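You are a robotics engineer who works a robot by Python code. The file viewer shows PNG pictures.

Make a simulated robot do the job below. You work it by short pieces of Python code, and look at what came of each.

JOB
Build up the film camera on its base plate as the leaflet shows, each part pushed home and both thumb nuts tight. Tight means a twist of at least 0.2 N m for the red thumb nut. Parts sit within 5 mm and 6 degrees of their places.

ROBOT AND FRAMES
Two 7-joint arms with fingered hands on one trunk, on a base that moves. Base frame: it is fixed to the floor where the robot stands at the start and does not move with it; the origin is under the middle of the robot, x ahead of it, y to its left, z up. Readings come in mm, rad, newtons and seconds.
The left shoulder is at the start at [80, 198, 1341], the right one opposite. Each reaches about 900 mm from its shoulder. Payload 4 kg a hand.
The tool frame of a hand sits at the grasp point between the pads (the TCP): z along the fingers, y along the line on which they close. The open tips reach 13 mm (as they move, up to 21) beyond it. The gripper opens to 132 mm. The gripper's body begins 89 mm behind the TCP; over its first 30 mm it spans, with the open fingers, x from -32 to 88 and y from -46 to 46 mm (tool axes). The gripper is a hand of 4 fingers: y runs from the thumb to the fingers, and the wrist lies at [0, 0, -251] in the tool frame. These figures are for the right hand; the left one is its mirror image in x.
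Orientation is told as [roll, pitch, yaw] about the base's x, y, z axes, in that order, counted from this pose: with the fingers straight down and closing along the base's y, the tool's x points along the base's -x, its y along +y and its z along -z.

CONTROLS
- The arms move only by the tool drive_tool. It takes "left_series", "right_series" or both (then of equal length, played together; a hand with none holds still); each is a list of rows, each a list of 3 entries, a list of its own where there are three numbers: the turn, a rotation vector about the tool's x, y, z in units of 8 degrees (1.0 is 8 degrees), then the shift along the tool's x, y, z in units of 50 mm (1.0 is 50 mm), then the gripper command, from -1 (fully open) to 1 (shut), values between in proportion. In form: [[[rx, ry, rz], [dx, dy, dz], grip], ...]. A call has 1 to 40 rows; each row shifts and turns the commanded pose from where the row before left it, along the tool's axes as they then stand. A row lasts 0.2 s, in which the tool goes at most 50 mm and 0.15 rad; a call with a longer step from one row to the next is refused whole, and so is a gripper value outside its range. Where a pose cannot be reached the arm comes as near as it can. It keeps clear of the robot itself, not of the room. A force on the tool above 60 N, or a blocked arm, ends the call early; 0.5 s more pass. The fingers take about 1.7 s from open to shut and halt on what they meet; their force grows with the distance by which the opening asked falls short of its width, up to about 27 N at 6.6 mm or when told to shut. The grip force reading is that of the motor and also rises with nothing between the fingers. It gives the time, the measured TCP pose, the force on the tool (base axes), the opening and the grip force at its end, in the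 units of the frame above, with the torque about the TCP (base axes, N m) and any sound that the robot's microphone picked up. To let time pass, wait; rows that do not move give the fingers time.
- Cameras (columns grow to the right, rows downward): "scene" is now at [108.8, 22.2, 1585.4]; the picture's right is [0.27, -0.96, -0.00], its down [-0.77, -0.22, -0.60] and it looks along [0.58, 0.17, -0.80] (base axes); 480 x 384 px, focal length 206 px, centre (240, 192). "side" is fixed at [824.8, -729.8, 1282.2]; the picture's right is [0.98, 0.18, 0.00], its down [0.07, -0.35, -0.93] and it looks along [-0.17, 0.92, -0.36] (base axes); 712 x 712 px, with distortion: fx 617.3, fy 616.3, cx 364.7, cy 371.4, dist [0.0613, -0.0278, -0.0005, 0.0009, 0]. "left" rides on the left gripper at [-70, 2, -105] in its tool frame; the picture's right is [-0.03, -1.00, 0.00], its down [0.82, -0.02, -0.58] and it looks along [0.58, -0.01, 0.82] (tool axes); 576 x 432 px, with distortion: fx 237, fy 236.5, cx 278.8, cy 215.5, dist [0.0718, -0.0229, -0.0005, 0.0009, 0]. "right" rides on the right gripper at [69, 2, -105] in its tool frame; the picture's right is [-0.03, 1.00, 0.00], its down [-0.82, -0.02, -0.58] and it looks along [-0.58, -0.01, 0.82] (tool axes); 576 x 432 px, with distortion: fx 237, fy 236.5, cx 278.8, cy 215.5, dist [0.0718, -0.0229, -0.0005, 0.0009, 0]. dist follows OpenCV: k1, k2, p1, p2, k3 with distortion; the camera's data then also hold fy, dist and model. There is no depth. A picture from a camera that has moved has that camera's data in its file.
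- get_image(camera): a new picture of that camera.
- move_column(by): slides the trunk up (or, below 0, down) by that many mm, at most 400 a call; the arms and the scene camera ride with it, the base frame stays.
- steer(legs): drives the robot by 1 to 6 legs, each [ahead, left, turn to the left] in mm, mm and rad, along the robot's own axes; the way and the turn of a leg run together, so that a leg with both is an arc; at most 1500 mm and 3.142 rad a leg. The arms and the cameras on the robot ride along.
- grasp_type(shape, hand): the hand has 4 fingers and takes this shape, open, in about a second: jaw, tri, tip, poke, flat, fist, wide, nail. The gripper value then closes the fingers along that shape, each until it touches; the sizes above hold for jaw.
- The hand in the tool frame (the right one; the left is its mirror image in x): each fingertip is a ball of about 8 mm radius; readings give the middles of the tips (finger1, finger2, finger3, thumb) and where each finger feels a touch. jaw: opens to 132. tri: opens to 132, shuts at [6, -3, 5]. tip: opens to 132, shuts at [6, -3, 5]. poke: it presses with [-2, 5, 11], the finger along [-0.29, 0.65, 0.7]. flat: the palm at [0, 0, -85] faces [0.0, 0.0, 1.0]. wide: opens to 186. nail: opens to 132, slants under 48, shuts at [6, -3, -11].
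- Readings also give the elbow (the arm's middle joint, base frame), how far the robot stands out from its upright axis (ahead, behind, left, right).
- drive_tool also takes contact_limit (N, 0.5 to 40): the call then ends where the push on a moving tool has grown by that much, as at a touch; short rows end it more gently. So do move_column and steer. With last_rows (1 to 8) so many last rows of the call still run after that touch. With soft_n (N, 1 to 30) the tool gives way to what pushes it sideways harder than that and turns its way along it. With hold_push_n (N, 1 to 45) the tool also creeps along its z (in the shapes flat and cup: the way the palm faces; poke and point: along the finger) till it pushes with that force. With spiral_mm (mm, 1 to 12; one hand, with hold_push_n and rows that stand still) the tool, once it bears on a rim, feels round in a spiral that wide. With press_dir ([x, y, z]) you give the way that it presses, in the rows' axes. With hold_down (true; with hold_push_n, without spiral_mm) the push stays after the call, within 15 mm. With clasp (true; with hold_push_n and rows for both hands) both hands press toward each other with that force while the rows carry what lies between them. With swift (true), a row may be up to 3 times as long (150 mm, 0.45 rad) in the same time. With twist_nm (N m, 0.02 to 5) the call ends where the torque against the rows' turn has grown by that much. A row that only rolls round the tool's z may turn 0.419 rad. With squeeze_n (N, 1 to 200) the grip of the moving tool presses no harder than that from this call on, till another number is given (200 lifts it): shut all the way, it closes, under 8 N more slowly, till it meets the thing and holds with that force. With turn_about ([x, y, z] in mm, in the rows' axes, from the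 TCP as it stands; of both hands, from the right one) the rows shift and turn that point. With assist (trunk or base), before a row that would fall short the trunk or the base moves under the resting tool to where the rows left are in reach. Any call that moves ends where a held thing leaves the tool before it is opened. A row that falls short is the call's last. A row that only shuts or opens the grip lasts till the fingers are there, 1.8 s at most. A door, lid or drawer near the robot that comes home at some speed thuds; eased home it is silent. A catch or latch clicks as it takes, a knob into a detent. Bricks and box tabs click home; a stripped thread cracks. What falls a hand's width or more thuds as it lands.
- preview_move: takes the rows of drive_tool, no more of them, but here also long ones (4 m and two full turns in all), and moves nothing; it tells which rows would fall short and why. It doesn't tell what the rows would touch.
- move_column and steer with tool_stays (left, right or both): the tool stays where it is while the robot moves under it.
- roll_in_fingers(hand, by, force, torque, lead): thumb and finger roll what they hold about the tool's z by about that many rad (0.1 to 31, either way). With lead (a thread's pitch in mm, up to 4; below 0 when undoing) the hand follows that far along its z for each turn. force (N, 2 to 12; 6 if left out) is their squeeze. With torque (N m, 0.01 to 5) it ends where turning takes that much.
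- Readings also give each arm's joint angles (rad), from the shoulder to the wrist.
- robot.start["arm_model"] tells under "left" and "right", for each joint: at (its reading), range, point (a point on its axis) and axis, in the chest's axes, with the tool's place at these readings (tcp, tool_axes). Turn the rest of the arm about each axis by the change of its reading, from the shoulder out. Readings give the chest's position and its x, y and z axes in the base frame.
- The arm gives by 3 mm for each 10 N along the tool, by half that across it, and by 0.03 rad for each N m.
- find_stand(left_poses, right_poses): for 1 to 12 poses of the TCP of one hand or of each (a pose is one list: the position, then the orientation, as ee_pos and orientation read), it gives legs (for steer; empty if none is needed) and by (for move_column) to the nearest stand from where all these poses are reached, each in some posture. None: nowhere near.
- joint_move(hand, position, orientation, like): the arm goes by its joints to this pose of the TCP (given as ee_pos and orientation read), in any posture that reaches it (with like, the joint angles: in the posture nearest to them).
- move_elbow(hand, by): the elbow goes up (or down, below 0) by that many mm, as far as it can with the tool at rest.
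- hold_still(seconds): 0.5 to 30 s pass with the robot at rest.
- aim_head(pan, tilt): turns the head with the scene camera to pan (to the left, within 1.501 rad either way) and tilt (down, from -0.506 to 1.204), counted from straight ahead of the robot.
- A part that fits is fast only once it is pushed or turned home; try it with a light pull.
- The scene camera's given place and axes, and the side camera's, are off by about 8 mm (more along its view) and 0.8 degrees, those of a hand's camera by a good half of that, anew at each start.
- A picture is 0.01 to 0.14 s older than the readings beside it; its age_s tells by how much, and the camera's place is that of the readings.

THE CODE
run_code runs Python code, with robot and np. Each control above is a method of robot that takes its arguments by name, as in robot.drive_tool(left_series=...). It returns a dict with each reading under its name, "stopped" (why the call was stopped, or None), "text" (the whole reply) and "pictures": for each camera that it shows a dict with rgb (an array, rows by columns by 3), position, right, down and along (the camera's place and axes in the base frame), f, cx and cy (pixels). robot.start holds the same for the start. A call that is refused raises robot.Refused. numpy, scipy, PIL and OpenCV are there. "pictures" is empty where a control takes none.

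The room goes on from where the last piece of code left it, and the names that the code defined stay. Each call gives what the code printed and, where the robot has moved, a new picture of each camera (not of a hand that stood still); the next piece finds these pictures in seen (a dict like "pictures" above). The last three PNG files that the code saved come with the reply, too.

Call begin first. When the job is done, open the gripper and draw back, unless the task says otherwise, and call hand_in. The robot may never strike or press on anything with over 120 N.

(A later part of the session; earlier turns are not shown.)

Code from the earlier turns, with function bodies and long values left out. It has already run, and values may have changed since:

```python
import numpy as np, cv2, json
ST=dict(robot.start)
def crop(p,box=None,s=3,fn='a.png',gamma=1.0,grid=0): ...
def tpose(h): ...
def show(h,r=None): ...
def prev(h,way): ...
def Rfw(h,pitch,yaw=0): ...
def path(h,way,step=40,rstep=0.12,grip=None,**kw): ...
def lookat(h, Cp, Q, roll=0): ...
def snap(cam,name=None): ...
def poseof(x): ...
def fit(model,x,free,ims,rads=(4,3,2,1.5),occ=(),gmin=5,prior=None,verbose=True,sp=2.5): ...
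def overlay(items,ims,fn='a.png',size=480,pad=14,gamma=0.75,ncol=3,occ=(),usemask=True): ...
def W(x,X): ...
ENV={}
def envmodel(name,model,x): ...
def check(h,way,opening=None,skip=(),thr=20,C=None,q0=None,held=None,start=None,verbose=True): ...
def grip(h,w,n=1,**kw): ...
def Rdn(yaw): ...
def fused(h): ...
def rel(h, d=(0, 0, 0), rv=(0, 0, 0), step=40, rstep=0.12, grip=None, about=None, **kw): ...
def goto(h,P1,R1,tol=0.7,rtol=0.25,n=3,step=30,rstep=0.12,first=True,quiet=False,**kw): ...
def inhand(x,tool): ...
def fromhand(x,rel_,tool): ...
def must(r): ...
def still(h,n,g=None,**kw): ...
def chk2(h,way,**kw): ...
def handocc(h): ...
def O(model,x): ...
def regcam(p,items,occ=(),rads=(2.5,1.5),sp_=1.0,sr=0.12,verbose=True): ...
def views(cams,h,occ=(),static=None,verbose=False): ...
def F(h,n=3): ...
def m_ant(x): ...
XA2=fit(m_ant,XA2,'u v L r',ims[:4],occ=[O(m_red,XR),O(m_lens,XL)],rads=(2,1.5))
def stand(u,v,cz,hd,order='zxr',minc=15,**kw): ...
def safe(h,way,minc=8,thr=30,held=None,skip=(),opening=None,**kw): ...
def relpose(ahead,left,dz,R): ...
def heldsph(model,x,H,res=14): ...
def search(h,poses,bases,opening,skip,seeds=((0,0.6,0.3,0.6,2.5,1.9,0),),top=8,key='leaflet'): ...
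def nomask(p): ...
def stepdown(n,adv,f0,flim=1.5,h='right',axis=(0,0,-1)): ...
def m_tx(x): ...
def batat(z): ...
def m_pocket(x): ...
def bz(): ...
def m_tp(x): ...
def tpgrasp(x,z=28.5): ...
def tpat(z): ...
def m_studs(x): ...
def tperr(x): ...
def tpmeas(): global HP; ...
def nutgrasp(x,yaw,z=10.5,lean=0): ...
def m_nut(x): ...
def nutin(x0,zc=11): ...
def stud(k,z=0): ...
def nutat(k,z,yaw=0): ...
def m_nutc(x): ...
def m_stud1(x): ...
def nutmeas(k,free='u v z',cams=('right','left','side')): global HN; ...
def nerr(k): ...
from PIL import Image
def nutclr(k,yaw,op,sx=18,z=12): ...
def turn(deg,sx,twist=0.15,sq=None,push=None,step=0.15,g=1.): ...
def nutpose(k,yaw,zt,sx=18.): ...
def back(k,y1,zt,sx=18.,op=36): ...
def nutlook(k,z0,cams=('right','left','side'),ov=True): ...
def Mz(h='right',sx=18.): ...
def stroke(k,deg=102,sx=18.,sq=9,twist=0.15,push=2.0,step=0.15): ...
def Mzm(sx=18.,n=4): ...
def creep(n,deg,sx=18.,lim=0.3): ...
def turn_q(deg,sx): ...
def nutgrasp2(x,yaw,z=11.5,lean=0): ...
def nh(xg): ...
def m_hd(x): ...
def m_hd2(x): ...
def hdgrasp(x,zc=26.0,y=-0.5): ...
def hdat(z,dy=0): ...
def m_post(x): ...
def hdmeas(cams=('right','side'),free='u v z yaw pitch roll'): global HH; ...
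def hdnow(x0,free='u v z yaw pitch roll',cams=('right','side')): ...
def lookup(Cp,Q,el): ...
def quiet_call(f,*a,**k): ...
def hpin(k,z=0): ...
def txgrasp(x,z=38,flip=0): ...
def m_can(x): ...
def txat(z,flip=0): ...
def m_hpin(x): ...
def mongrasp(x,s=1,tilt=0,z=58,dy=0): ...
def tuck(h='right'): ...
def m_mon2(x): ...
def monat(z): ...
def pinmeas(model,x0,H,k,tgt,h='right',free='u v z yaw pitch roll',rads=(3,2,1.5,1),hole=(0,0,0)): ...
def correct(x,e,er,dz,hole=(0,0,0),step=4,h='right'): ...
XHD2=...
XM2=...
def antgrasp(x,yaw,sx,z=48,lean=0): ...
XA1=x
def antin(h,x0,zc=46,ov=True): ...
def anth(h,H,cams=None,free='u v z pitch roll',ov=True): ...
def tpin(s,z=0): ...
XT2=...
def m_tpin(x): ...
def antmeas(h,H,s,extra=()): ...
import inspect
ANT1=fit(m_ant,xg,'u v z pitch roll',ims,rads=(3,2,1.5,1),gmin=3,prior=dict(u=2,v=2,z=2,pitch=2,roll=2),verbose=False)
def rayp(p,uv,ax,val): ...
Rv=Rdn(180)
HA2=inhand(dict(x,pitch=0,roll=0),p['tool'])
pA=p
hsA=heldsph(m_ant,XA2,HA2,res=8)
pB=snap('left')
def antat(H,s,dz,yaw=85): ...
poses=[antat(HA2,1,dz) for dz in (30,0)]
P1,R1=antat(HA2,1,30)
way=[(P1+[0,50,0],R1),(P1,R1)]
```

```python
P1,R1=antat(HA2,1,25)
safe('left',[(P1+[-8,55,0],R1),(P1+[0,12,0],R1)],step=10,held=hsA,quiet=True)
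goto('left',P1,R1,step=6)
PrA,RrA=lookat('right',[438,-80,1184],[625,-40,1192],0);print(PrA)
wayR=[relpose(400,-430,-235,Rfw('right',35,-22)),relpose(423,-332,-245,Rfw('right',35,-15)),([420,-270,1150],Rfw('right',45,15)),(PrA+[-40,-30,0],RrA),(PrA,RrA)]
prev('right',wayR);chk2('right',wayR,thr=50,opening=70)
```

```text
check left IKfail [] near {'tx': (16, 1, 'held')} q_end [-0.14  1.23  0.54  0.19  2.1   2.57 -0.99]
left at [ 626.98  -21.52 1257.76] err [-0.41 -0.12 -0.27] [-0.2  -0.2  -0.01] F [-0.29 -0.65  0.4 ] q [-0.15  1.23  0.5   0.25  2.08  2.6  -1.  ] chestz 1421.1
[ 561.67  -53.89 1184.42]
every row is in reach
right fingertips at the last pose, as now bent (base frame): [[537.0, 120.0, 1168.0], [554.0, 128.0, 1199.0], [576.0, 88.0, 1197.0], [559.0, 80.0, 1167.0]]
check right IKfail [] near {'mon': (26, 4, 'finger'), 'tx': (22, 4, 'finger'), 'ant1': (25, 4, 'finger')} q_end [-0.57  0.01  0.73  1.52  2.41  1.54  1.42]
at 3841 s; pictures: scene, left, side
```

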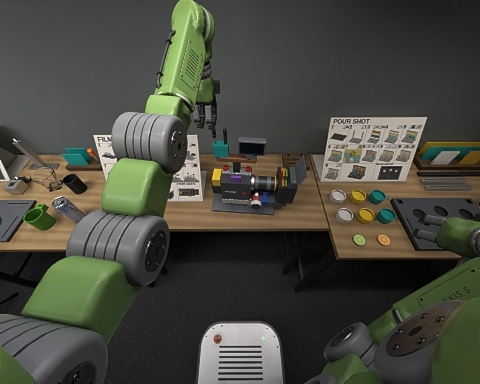

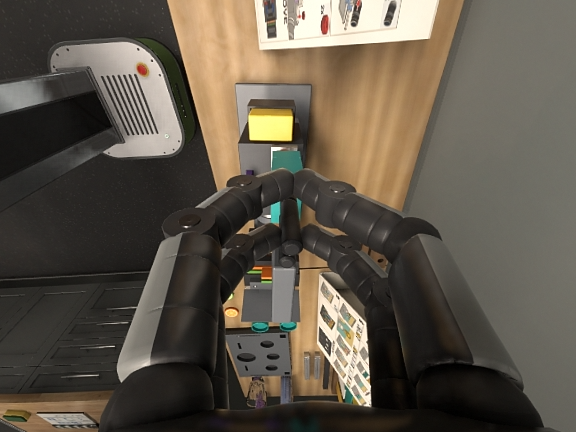

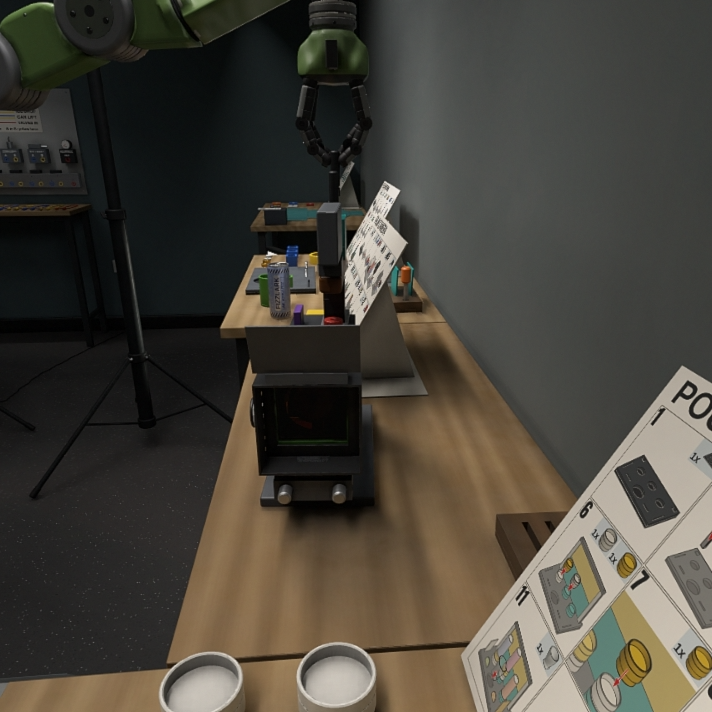

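```python
grip('right',70)
PrA,RrA=lookat('right',[432,-80,1184],[625,-40,1192],0)
wayR=[relpose(400,-430,-235,Rfw('right',35,-22)),relpose(423,-332,-245,Rfw('right',35,-15)),([420,-270,1150],Rfw('right',45,15)),(PrA+[-40,-30,0],RrA),(PrA,RrA)]
safe('right',wayR[:4],step=35,quiet=True);safe('right',wayR[4:],step=12,quiet=True);still('right',2);show('left')
pr=snap('right');pl=snap('left')
xg=fromhand(XA1,HA2,fused('left'))
overlay([(m_ant,xg),(m_tpin,dict(XT2,s=1)),(m_tx,XT2),(m_ant,ANT1)],[nomask(pl),nomask(pr)],size=800,pad=10,gamma=0.55)
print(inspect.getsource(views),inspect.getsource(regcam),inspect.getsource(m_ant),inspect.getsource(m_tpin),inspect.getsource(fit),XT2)
```

```text
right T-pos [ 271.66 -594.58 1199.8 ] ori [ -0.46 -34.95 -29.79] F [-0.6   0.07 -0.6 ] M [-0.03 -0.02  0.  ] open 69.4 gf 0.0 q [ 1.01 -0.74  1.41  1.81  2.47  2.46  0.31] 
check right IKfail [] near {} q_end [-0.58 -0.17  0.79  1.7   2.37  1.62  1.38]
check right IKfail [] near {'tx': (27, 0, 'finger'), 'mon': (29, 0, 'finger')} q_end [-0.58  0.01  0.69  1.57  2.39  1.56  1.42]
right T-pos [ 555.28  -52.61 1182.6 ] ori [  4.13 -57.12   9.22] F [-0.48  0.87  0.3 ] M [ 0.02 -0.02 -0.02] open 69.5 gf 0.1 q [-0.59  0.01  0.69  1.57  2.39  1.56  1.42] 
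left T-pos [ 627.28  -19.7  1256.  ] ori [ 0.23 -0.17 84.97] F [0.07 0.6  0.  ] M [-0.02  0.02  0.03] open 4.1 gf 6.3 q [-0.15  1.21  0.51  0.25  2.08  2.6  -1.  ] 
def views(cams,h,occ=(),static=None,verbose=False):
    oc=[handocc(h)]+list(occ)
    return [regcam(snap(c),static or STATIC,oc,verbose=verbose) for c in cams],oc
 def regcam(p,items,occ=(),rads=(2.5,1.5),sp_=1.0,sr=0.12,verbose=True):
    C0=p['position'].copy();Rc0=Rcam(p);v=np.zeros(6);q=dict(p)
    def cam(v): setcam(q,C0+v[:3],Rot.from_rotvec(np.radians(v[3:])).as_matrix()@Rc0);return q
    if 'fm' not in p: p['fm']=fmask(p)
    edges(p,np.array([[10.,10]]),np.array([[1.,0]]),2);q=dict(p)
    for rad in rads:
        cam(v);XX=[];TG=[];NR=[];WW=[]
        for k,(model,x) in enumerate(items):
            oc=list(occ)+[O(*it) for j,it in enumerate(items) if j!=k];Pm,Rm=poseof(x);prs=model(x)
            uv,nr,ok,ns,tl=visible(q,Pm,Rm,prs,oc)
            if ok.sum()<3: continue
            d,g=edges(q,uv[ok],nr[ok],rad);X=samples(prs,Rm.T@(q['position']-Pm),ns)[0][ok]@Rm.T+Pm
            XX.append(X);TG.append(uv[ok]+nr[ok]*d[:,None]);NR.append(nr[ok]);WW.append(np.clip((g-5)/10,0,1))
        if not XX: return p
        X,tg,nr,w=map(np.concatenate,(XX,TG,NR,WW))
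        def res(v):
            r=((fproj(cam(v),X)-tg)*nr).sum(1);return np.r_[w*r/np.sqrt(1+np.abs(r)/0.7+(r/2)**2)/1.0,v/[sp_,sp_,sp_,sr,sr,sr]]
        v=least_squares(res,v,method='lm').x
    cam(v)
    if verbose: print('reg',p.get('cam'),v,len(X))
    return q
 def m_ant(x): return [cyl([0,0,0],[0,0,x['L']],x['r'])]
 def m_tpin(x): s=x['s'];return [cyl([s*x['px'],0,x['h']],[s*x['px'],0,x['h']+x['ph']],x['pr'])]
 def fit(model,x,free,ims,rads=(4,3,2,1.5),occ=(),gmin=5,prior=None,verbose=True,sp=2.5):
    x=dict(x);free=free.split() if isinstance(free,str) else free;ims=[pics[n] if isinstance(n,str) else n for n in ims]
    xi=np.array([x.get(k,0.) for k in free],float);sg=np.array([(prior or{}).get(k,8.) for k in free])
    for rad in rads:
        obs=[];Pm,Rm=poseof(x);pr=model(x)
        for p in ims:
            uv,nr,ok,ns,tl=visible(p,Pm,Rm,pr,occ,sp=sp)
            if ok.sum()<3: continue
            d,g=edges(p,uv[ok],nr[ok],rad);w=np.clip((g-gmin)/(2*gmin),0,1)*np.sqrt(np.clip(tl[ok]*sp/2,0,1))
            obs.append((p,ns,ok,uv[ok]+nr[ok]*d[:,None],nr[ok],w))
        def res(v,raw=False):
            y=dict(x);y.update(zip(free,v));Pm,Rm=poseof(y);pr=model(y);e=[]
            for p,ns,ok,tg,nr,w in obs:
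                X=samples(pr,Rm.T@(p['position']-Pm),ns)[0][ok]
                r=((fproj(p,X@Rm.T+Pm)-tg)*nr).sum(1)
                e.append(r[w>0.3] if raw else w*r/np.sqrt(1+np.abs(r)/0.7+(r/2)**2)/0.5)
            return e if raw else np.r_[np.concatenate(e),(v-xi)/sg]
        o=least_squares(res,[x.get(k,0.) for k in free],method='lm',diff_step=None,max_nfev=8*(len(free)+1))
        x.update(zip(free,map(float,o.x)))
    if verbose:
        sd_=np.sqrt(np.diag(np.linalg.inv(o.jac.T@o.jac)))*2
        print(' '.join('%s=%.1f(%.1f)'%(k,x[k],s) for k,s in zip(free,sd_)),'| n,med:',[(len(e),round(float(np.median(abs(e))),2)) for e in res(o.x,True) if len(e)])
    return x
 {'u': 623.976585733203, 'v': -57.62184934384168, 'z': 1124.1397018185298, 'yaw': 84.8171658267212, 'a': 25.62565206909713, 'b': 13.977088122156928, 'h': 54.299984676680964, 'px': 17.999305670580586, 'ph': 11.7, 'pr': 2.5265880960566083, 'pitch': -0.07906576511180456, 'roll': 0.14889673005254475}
at 3849 s; pictures: scene, right, side, a.png
```

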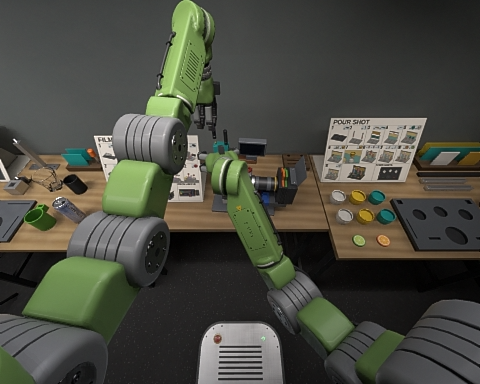

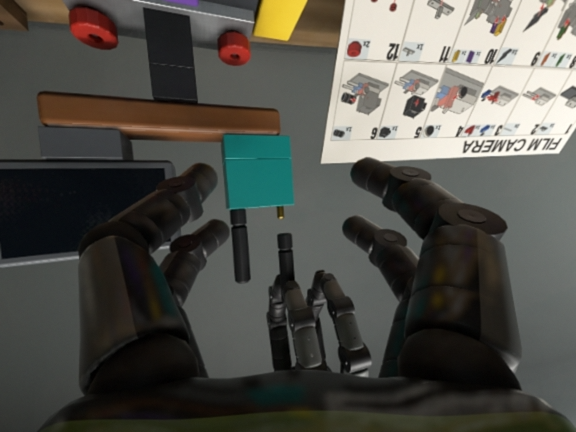

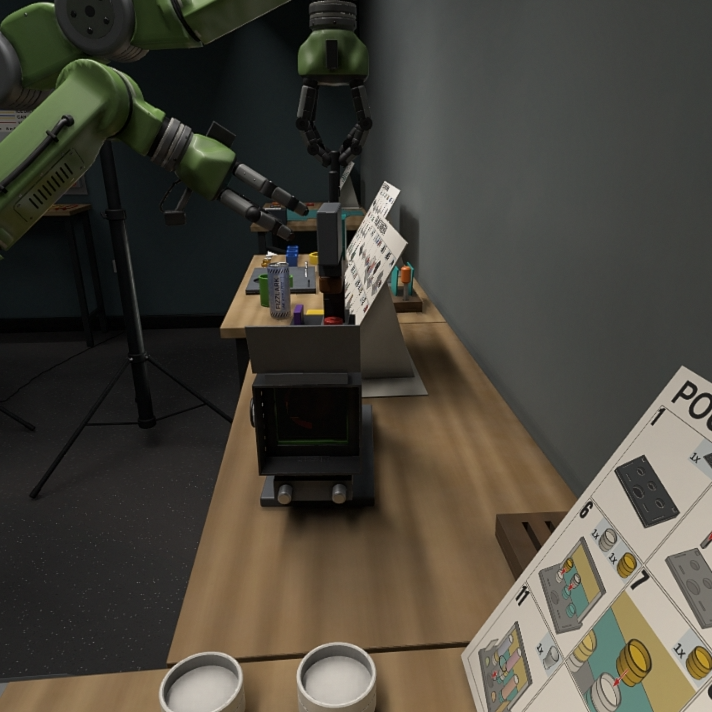

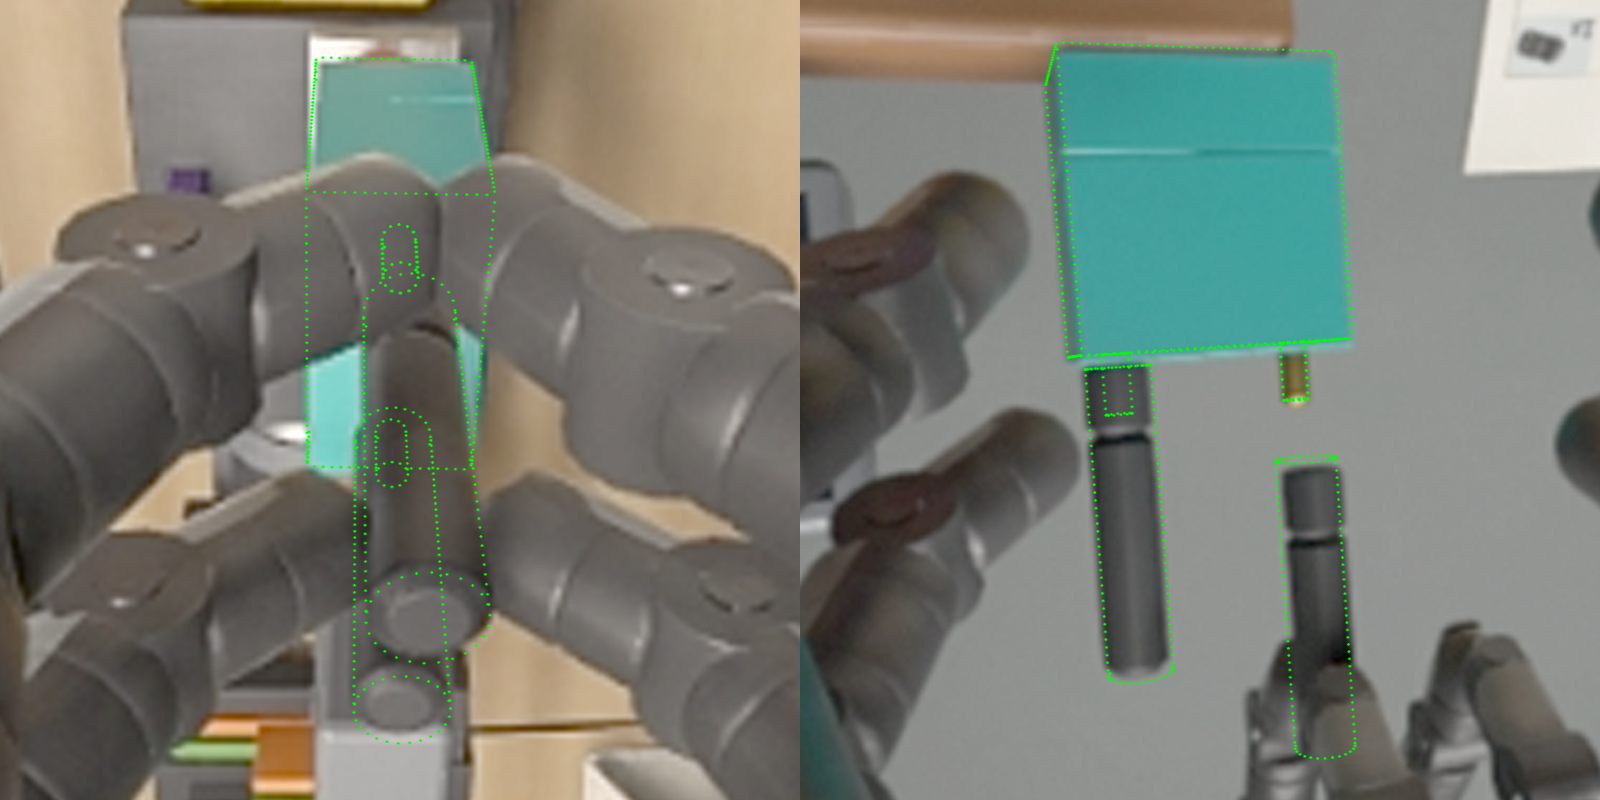

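```python
def antmeas2(H,show_=True):
    h='left';xg=fromhand(XA1,H,fused(h));st=[(m_tx,XT2),(m_mon2,XM2),(m_hd,XHD2),(m_ant,ANT1)]
    oc=[handocc('left'),O(m_ant,xg),handocc('right')]
    pl=regcam(snap('left'),st,oc,verbose=show_);pr=regcam(snap('right'),st,oc,verbose=show_)
    nomask(pl);pl['fm']=pl['fm'].copy();pl['fm'][160:202,230:350]=1
    x=fit(m_ant,xg,'u v z pitch roll',[pl,pr],occ=oc[:1],rads=(2.5,2,1.5,1),gmin=3,prior=dict(u=2,v=2,z=2,pitch=2,roll=2),verbose=show_)
    p_=fit(m_tpin,dict(XT2,s=1),'v',[pr],occ=oc[:1]+[O(m_ant,x)],rads=(1.5,1),gmin=3,prior=dict(v=.7),verbose=False)
    H=inhand(x,pl['tool']);e=W(x,[0,0,0])-W(p_,[p_['px'],0,p_['h']+p_['ph']]);ax=poseof(x)[1][:,2];a0=poseof(XT2)[1][:,2];er=np.degrees(np.cross(a0,ax))
    print('foot-pintip',e.round(2),'tilt',er.round(1),'pin shift',(W(p_,[0,0,0])-W(XT2,[0,0,0])).round(2),'H',H[0].round(1),np.degrees(H[1][:2,2]).round(1))
    overlay([(m_ant,x),(m_tpin,p_),(m_tx,XT2)],[pl,pr],size=750,pad=6,occ=oc[:1],gamma=0.55);return x,e,er,H,[pl,pr]
x,e,er,H_,ims=antmeas2(HA2)
```

```text
reg left [ 0.1   0.15  0.25  0.06 -0.05 -0.06] 156
reg right [-0.14  0.59 -0.34  0.07  0.04 -0.03] 583
u=626.4(0.3) v=-36.9(0.3) z=1203.3(0.4) pitch=-0.0(0.6) roll=-1.0(0.5) | n,med: [(50, 0.29), (43, 0.2)]
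foot-pintip [ 0.61  2.43 13.13] tilt [-0.   0.9  0. ] pin shift [0.   0.47 0.  ] H [16.7 -0.2 53.4] [-0.1 -0.7]
at 3849 s; pictures: a.png
```

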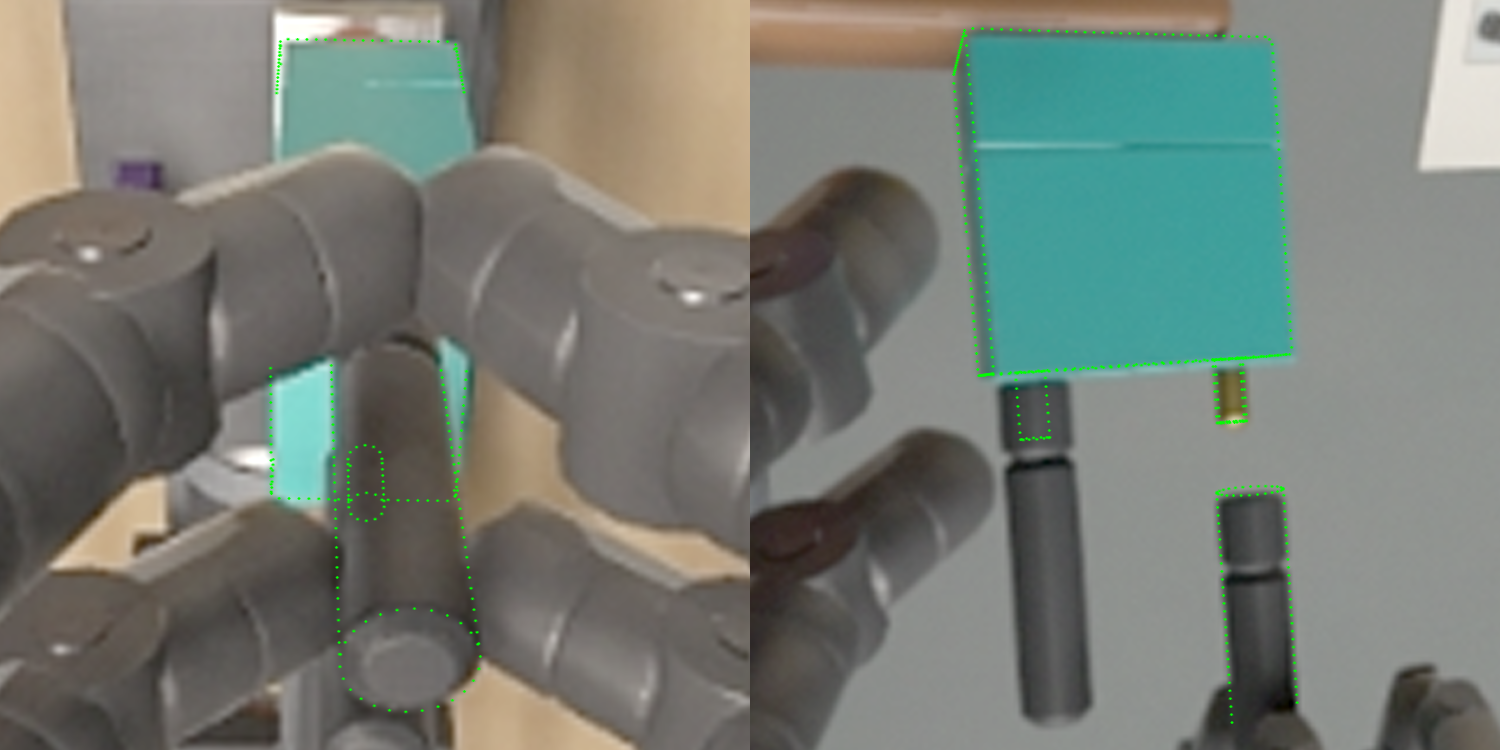

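```python
correct(x,e,er*0.7,4,h='left');HA2=H_
x,e,er,H_,ims=antmeas2(HA2)
```

```text
left at [ 625.72  -24.09 1248.74] err [ 0.97  1.27 -1.14] [-0.03  0.31 -0.31] F [-0.29  0.81 -0.6 ] q [-0.16  1.13  0.57  0.28  2.07  2.6  -0.99] chestz 1424.1
reg left [-0.03  0.61  0.7   0.01  0.04 -0.07] 179
reg right [-0.02  0.66 -0.37  0.08  0.04 -0.03] 583
u=624.8(0.3) v=-39.9(0.4) z=1195.1(0.3) pitch=0.8(0.6) roll=-0.3(0.5) | n,med: [(51, 0.27), (48, 0.36)]
foot-pintip [-0.99 -0.64  4.9 ] tilt [ 0.7  0.1 -0. ] pin shift [0.   0.49 0.  ] H [16.1  0.2 53.6] [ 0.6 -0.9]
at 3855 s; pictures: scene, left, side, a.png
```

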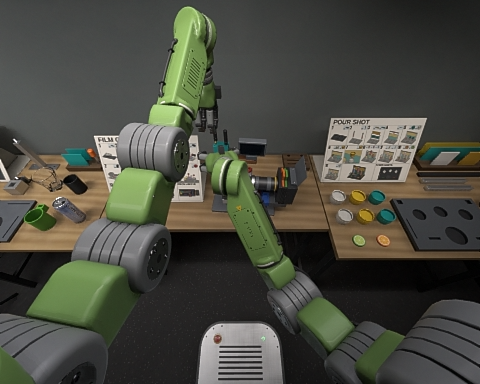

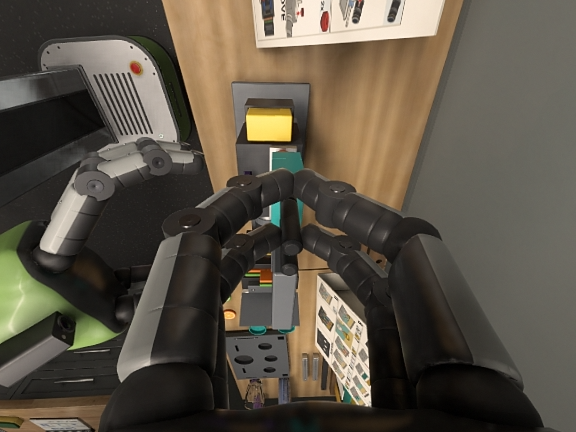

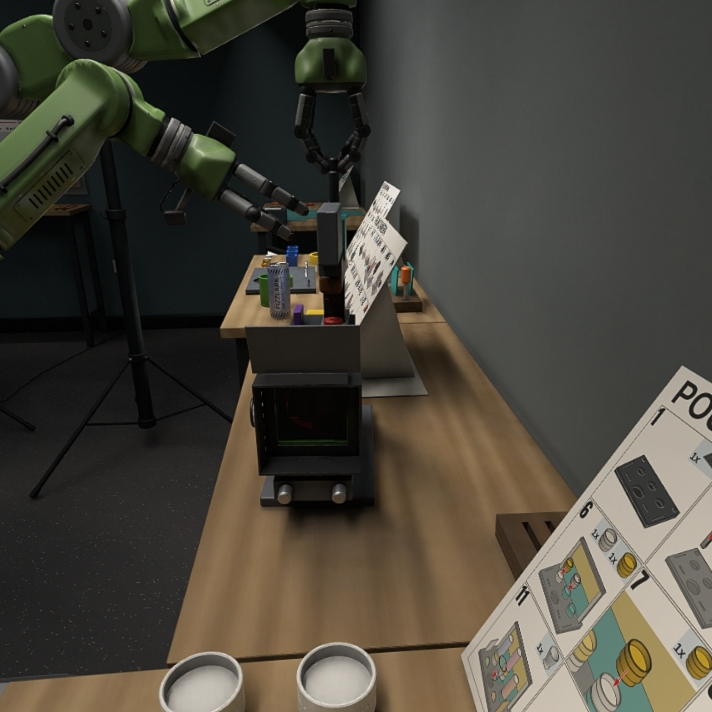

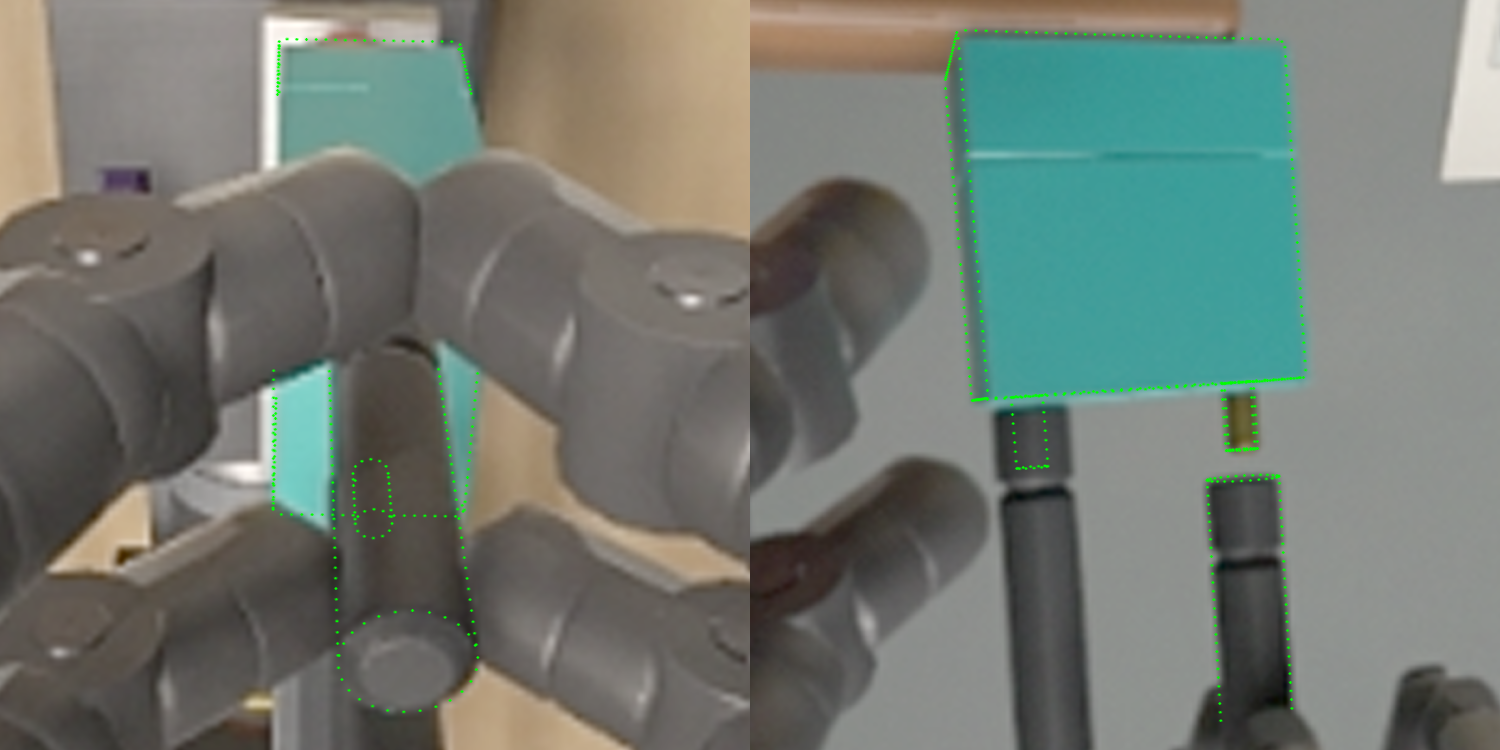

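```python
HA2=H_
rel('left',(0.8,0.5,-2.5),step=1.5,quiet=True);f0=F('left',4);print(f0)
x,e,er,H_,ims=antmeas2(HA2)
```

```text
[-0.05  0.14  0.17]
reg left [-0.11  0.13  0.52  0.06  0.   -0.01] 176
reg right [-0.    0.68 -0.38  0.08  0.04 -0.04] 582
u=625.7(0.3) v=-39.8(0.3) z=1191.7(0.3) pitch=0.0(0.6) roll=-0.1(0.5) | n,med: [(48, 0.26), (44, 0.23)]
foot-pintip [-0.1  -0.44  1.52] tilt [-0.1 -0.1  0. ] pin shift [0.   0.45 0.  ] H [16.6 -0.  53. ] [-0.2 -0.7]
at 3857 s; pictures: scene, left, side, a.png
```

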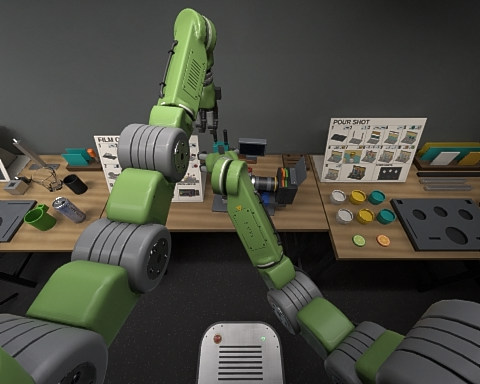

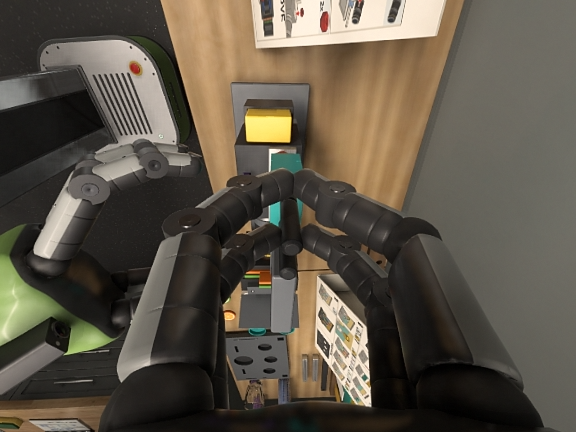

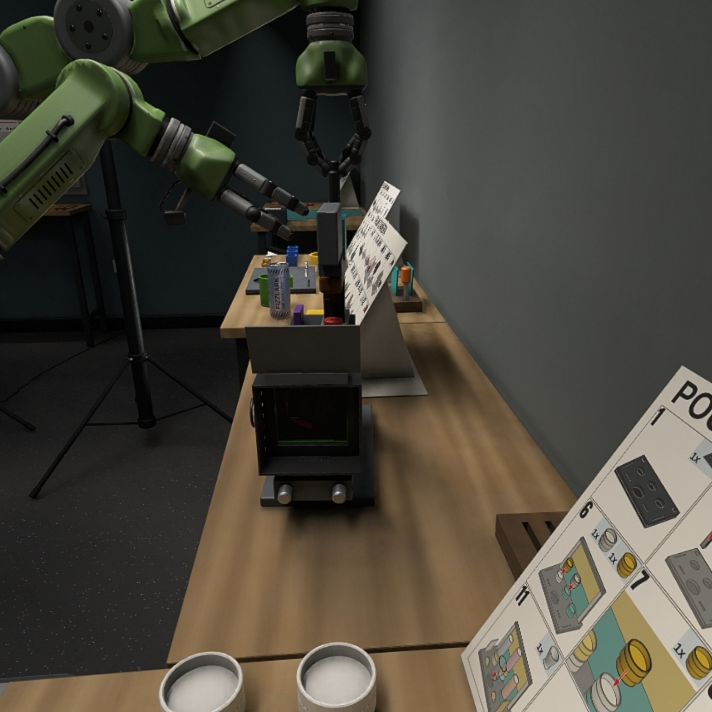

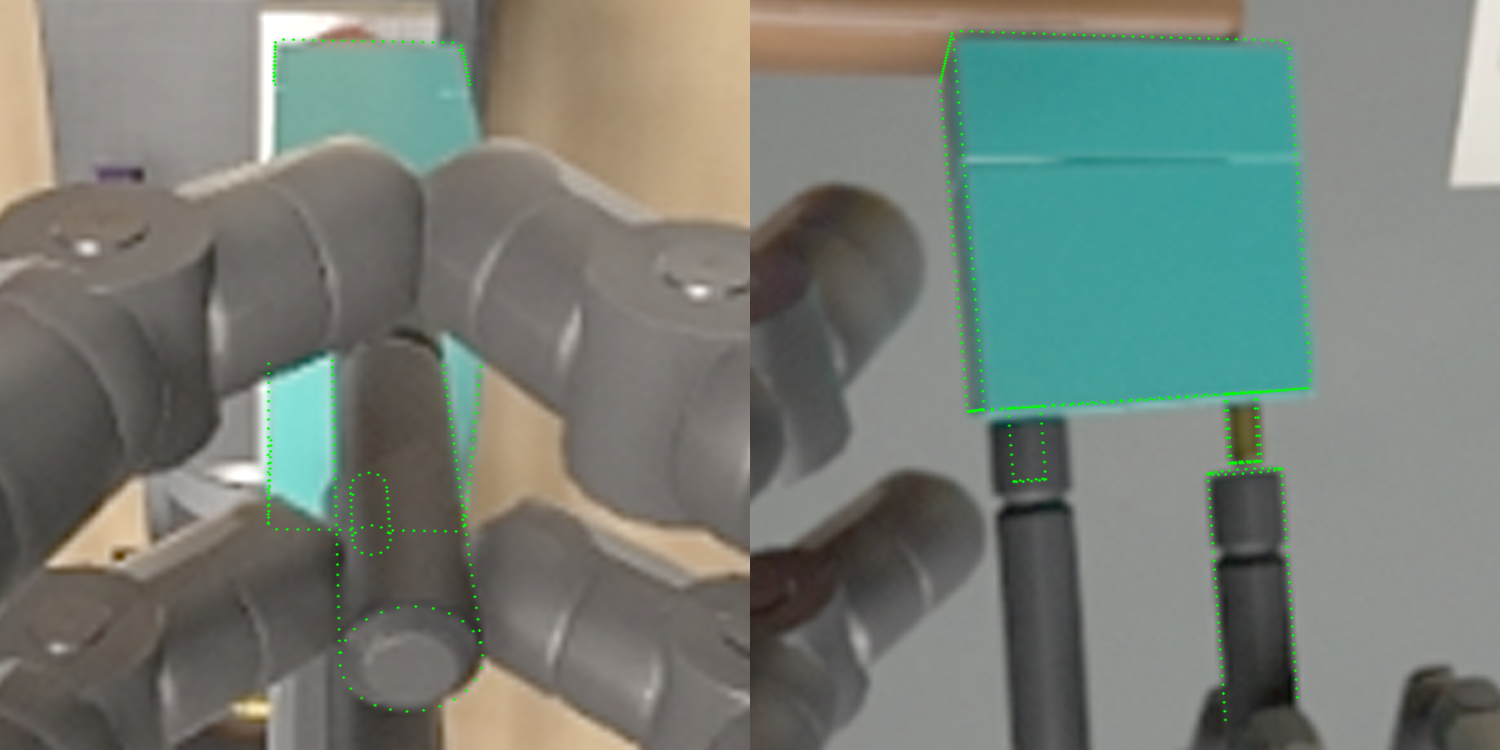

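```python
HA2=H_
stepdown(4,1.3,f0,flim=1.1,h='left')
x,e,er,H_,ims=antmeas2(HA2)
```

```text
adv 1.7 F [-0.04  0.   -0.09] 
  adv 1.0 F [ 0.12  0.01 -0.08] 
  adv 1.6 F [-0.16 -0.14 -0.07] 
  adv 4.8 F [-0.26 -0.11 -0.42] 
reg left [ 0.03 -0.26  0.64  0.04 -0.01 -0.  ] 180
reg right [-0.02  0.71 -0.43  0.08  0.04 -0.03] 569
u=625.6(0.4) v=-39.5(0.3) z=1187.2(0.3) pitch=0.4(0.6) roll=-0.5(0.5) | n,med: [(52, 0.25), (46, 0.2)]
foot-pintip [-0.12 -0.16 -2.99] tilt [ 0.4  0.4 -0. ] pin shift [0.   0.42 0.  ] H [16.8  0.  53.1] [ 0.2 -1.1]
at 3861 s; pictures: scene, left, side, a.png
```

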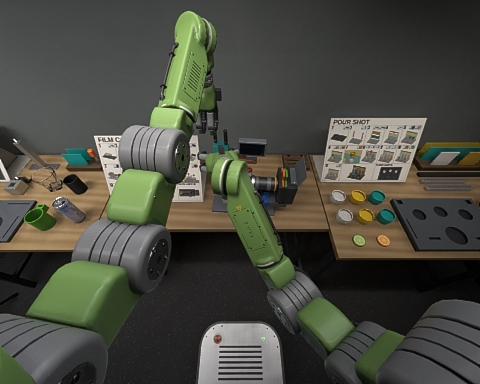

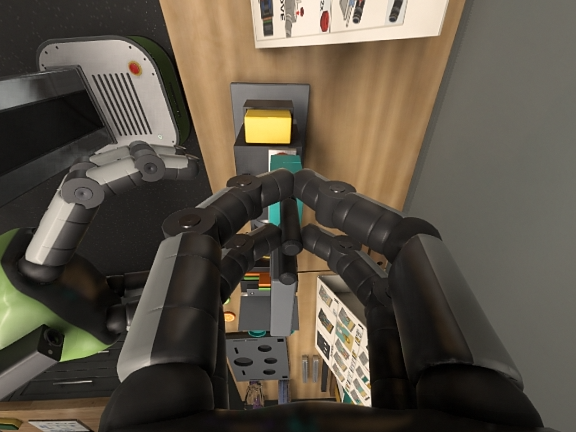

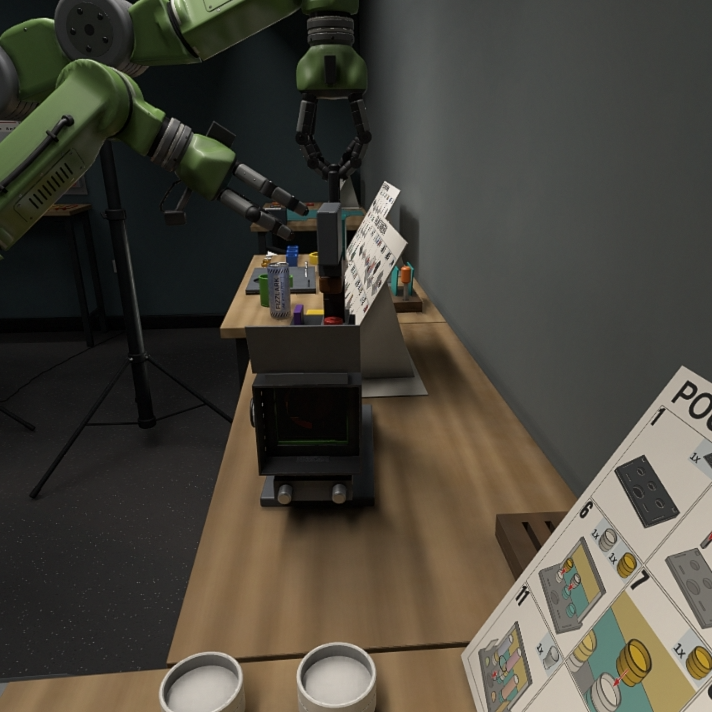

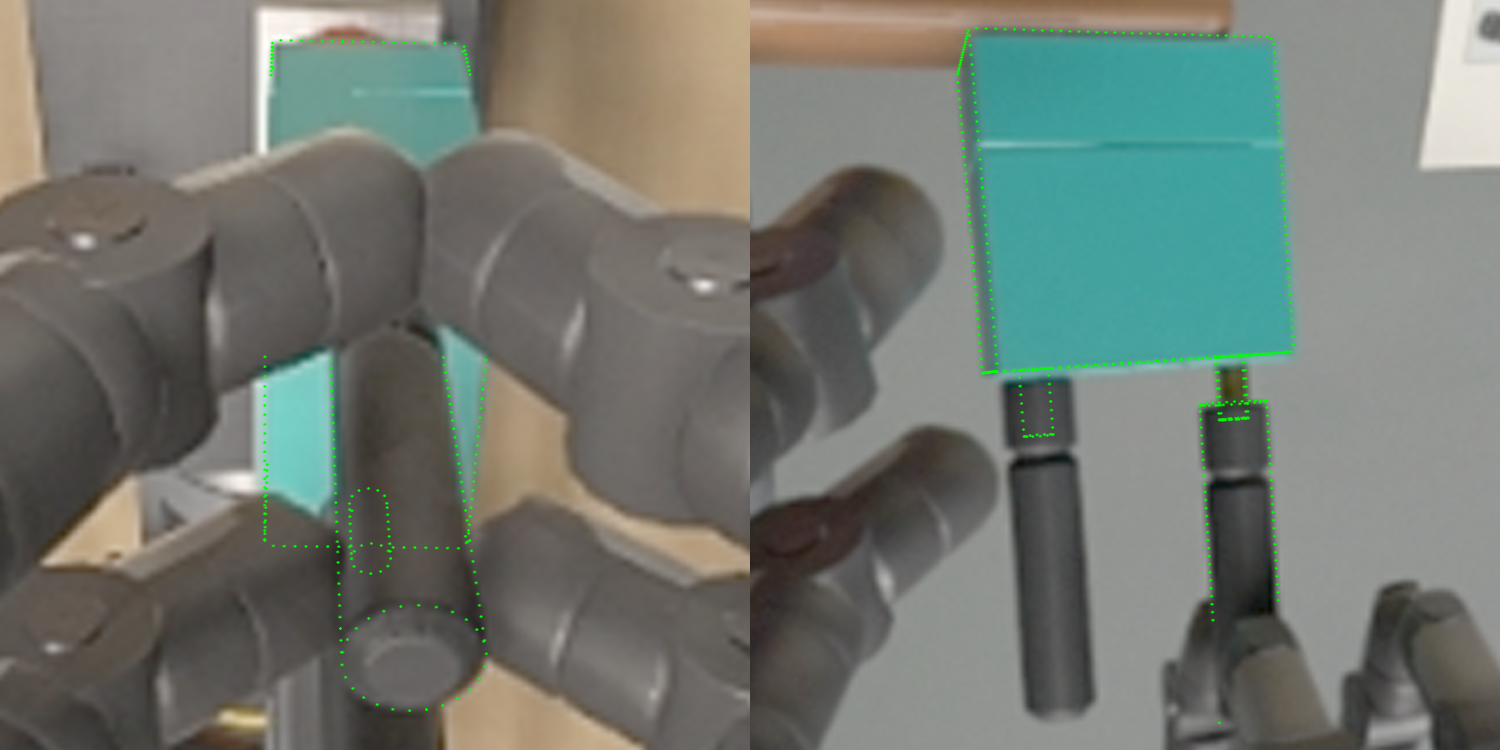

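```python
HA2=H_
stepdown(12,1.3,f0,flim=3.0,h='left')
x,e,er,H_,ims=antmeas2(HA2)
```

```text
adv -1.0 F [-0.07 -0.26 -0.19] 
  adv 0.5 F [-0.01 -0.13 -0.17] 
  adv 2.2 F [-0.   -0.16 -0.3 ] 
  adv 3.0 F [-0.21 -0.17 -0.34] 
  adv 4.7 F [ 0.1  -0.37 -0.54] 
  adv 6.6 F [-0.06 -0.08  0.07] 
  adv 7.0 F [-0.21 -0.03  0.94] 
  >> heard: snap
  adv 8.0 F [0.27 0.42 3.42] 
reg left [ 0.35 -0.17 -0.38  0.06  0.04 -0.04] 186
reg right [ 0.22  0.24 -0.34  0.2   0.04 -0.05] 563
u=625.5(0.3) v=-39.6(0.3) z=1179.8(0.3) pitch=-1.0(0.6) roll=0.0(0.5) | n,med: [(49, 0.16), (44, 0.2)]
foot-pintip [ -0.23   0.23 -10.38] tilt [-1.1 -0.1  0. ] pin shift [0. 0. 0.] H [17.3 -0.3 52.2] [-1.1 -0.7]
at 3872 s; pictures: scene, left, side, a.png
```

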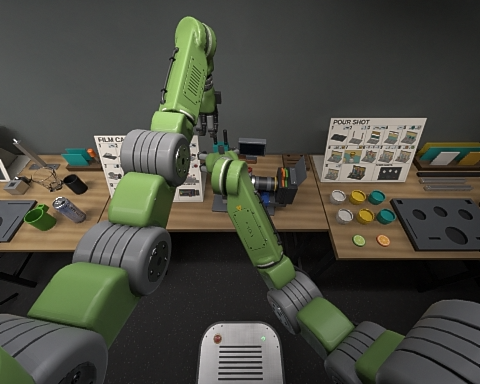

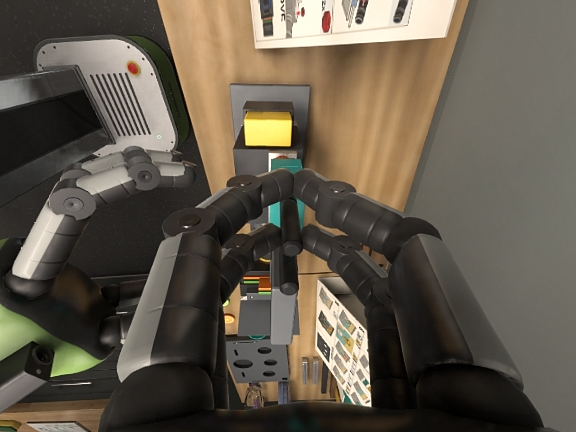

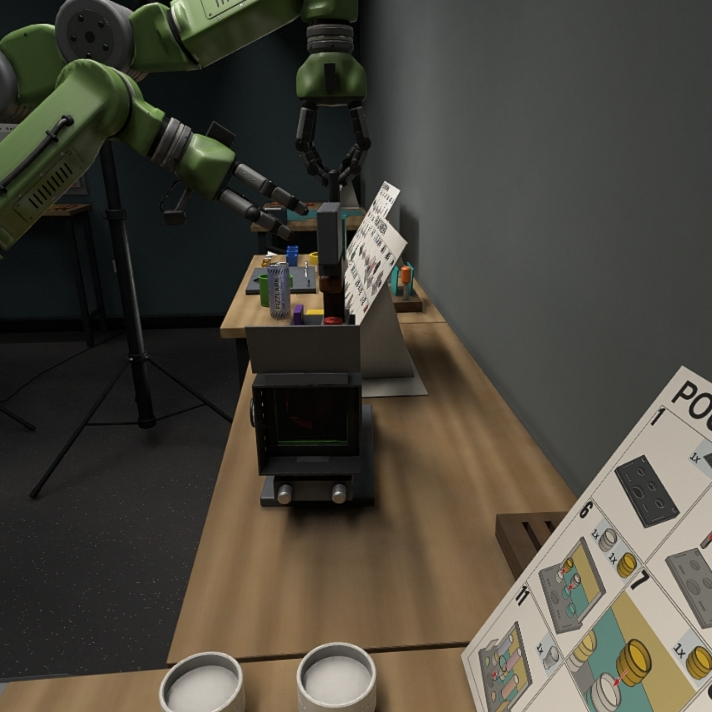

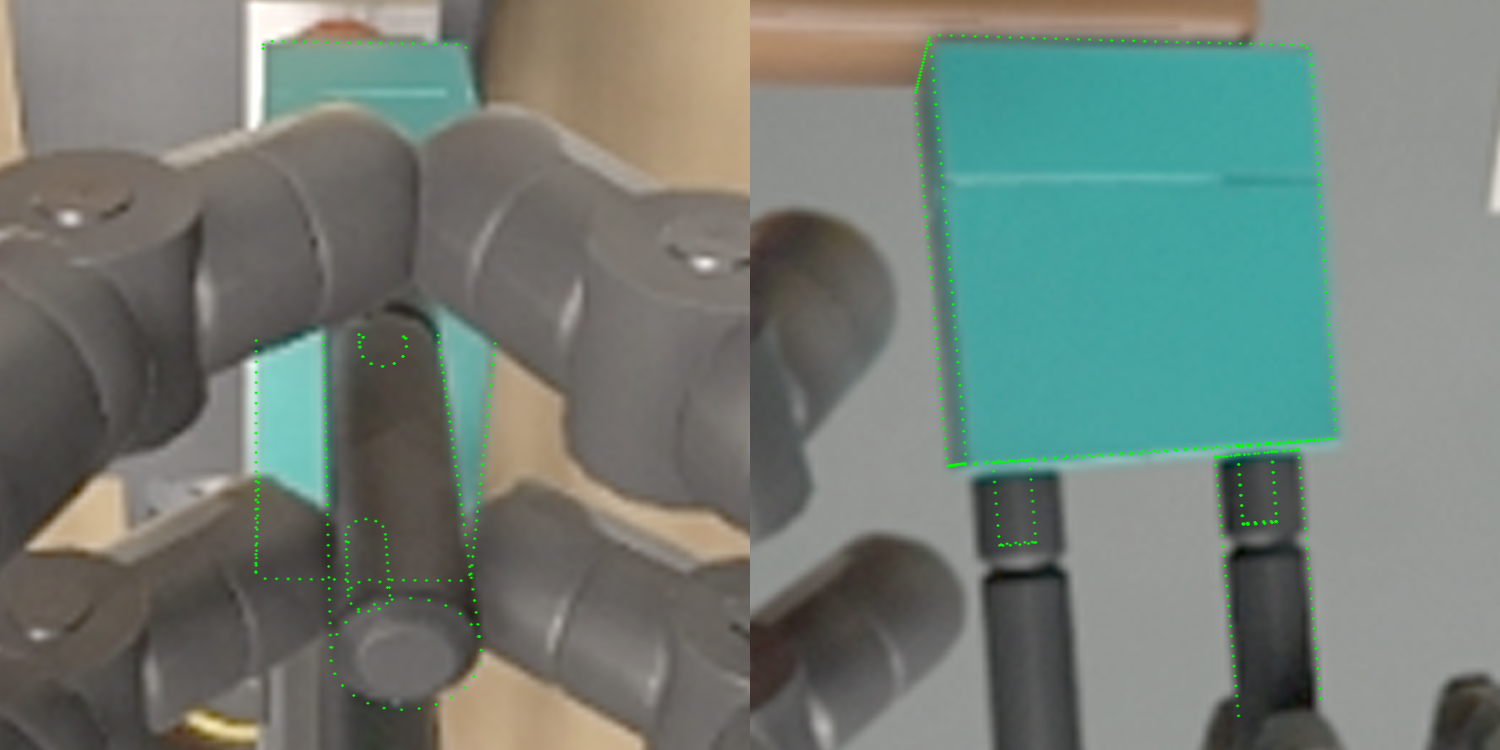

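```python
for i in range(4):
    r=rel('left',(0,0,1.2),step=1.2,quiet=True);f=F('left')-f0;print(f)
    if f[2]<1.5: break
grip('left',30)
r=rel('left',(0,0,42),step=10,contact_limit=4)
pr=snap('right');pl=snap('left');t=tpin(1)
ANT2=fit(m_ant,dict(ANT1,u=t[0],v=t[1]),'u v z pitch roll',[nomask(pl),nomask(pr)],rads=(2,1.5,1),gmin=3,prior=dict(u=2,v=2,z=2,pitch=2,roll=2));envmodel('ant2',m_ant,ANT2)
Image.fromarray(crop(pr,(0,0,400,340),3,None,gamma=0.7)[::-1,::-1]).save('a.png')
```

```text
[0.11 0.3  2.77]
[-0.45  0.   -0.43]
left T-pos [ 626.59  -22.83 1233.6 ] ori [-0.63 -0.29 85.26] F [0.18 0.99 0.7 ] M [ 0.    0.   -0.01] open 30.8 gf 0.1 q [-0.16  1.1   0.55  0.32  2.09  2.58 -0.97] 
left T-pos [ 626.21  -22.72 1274.1 ] ori [-0.63 -0.29 85.26] F [0.34 0.11 0.3 ] M [ 0.    0.05 -0.04] open 30.9 gf 0.1 q [-0.16  1.23  0.54  0.23  2.06  2.62 -1.01] 
u=625.9(0.3) v=-40.1(0.3) z=1180.5(0.3) pitch=0.2(0.4) roll=-0.3(0.4) | n,med: [(65, 0.2), (63, 0.18)]
at 3877 s; pictures: scene, left, side, a.png
```

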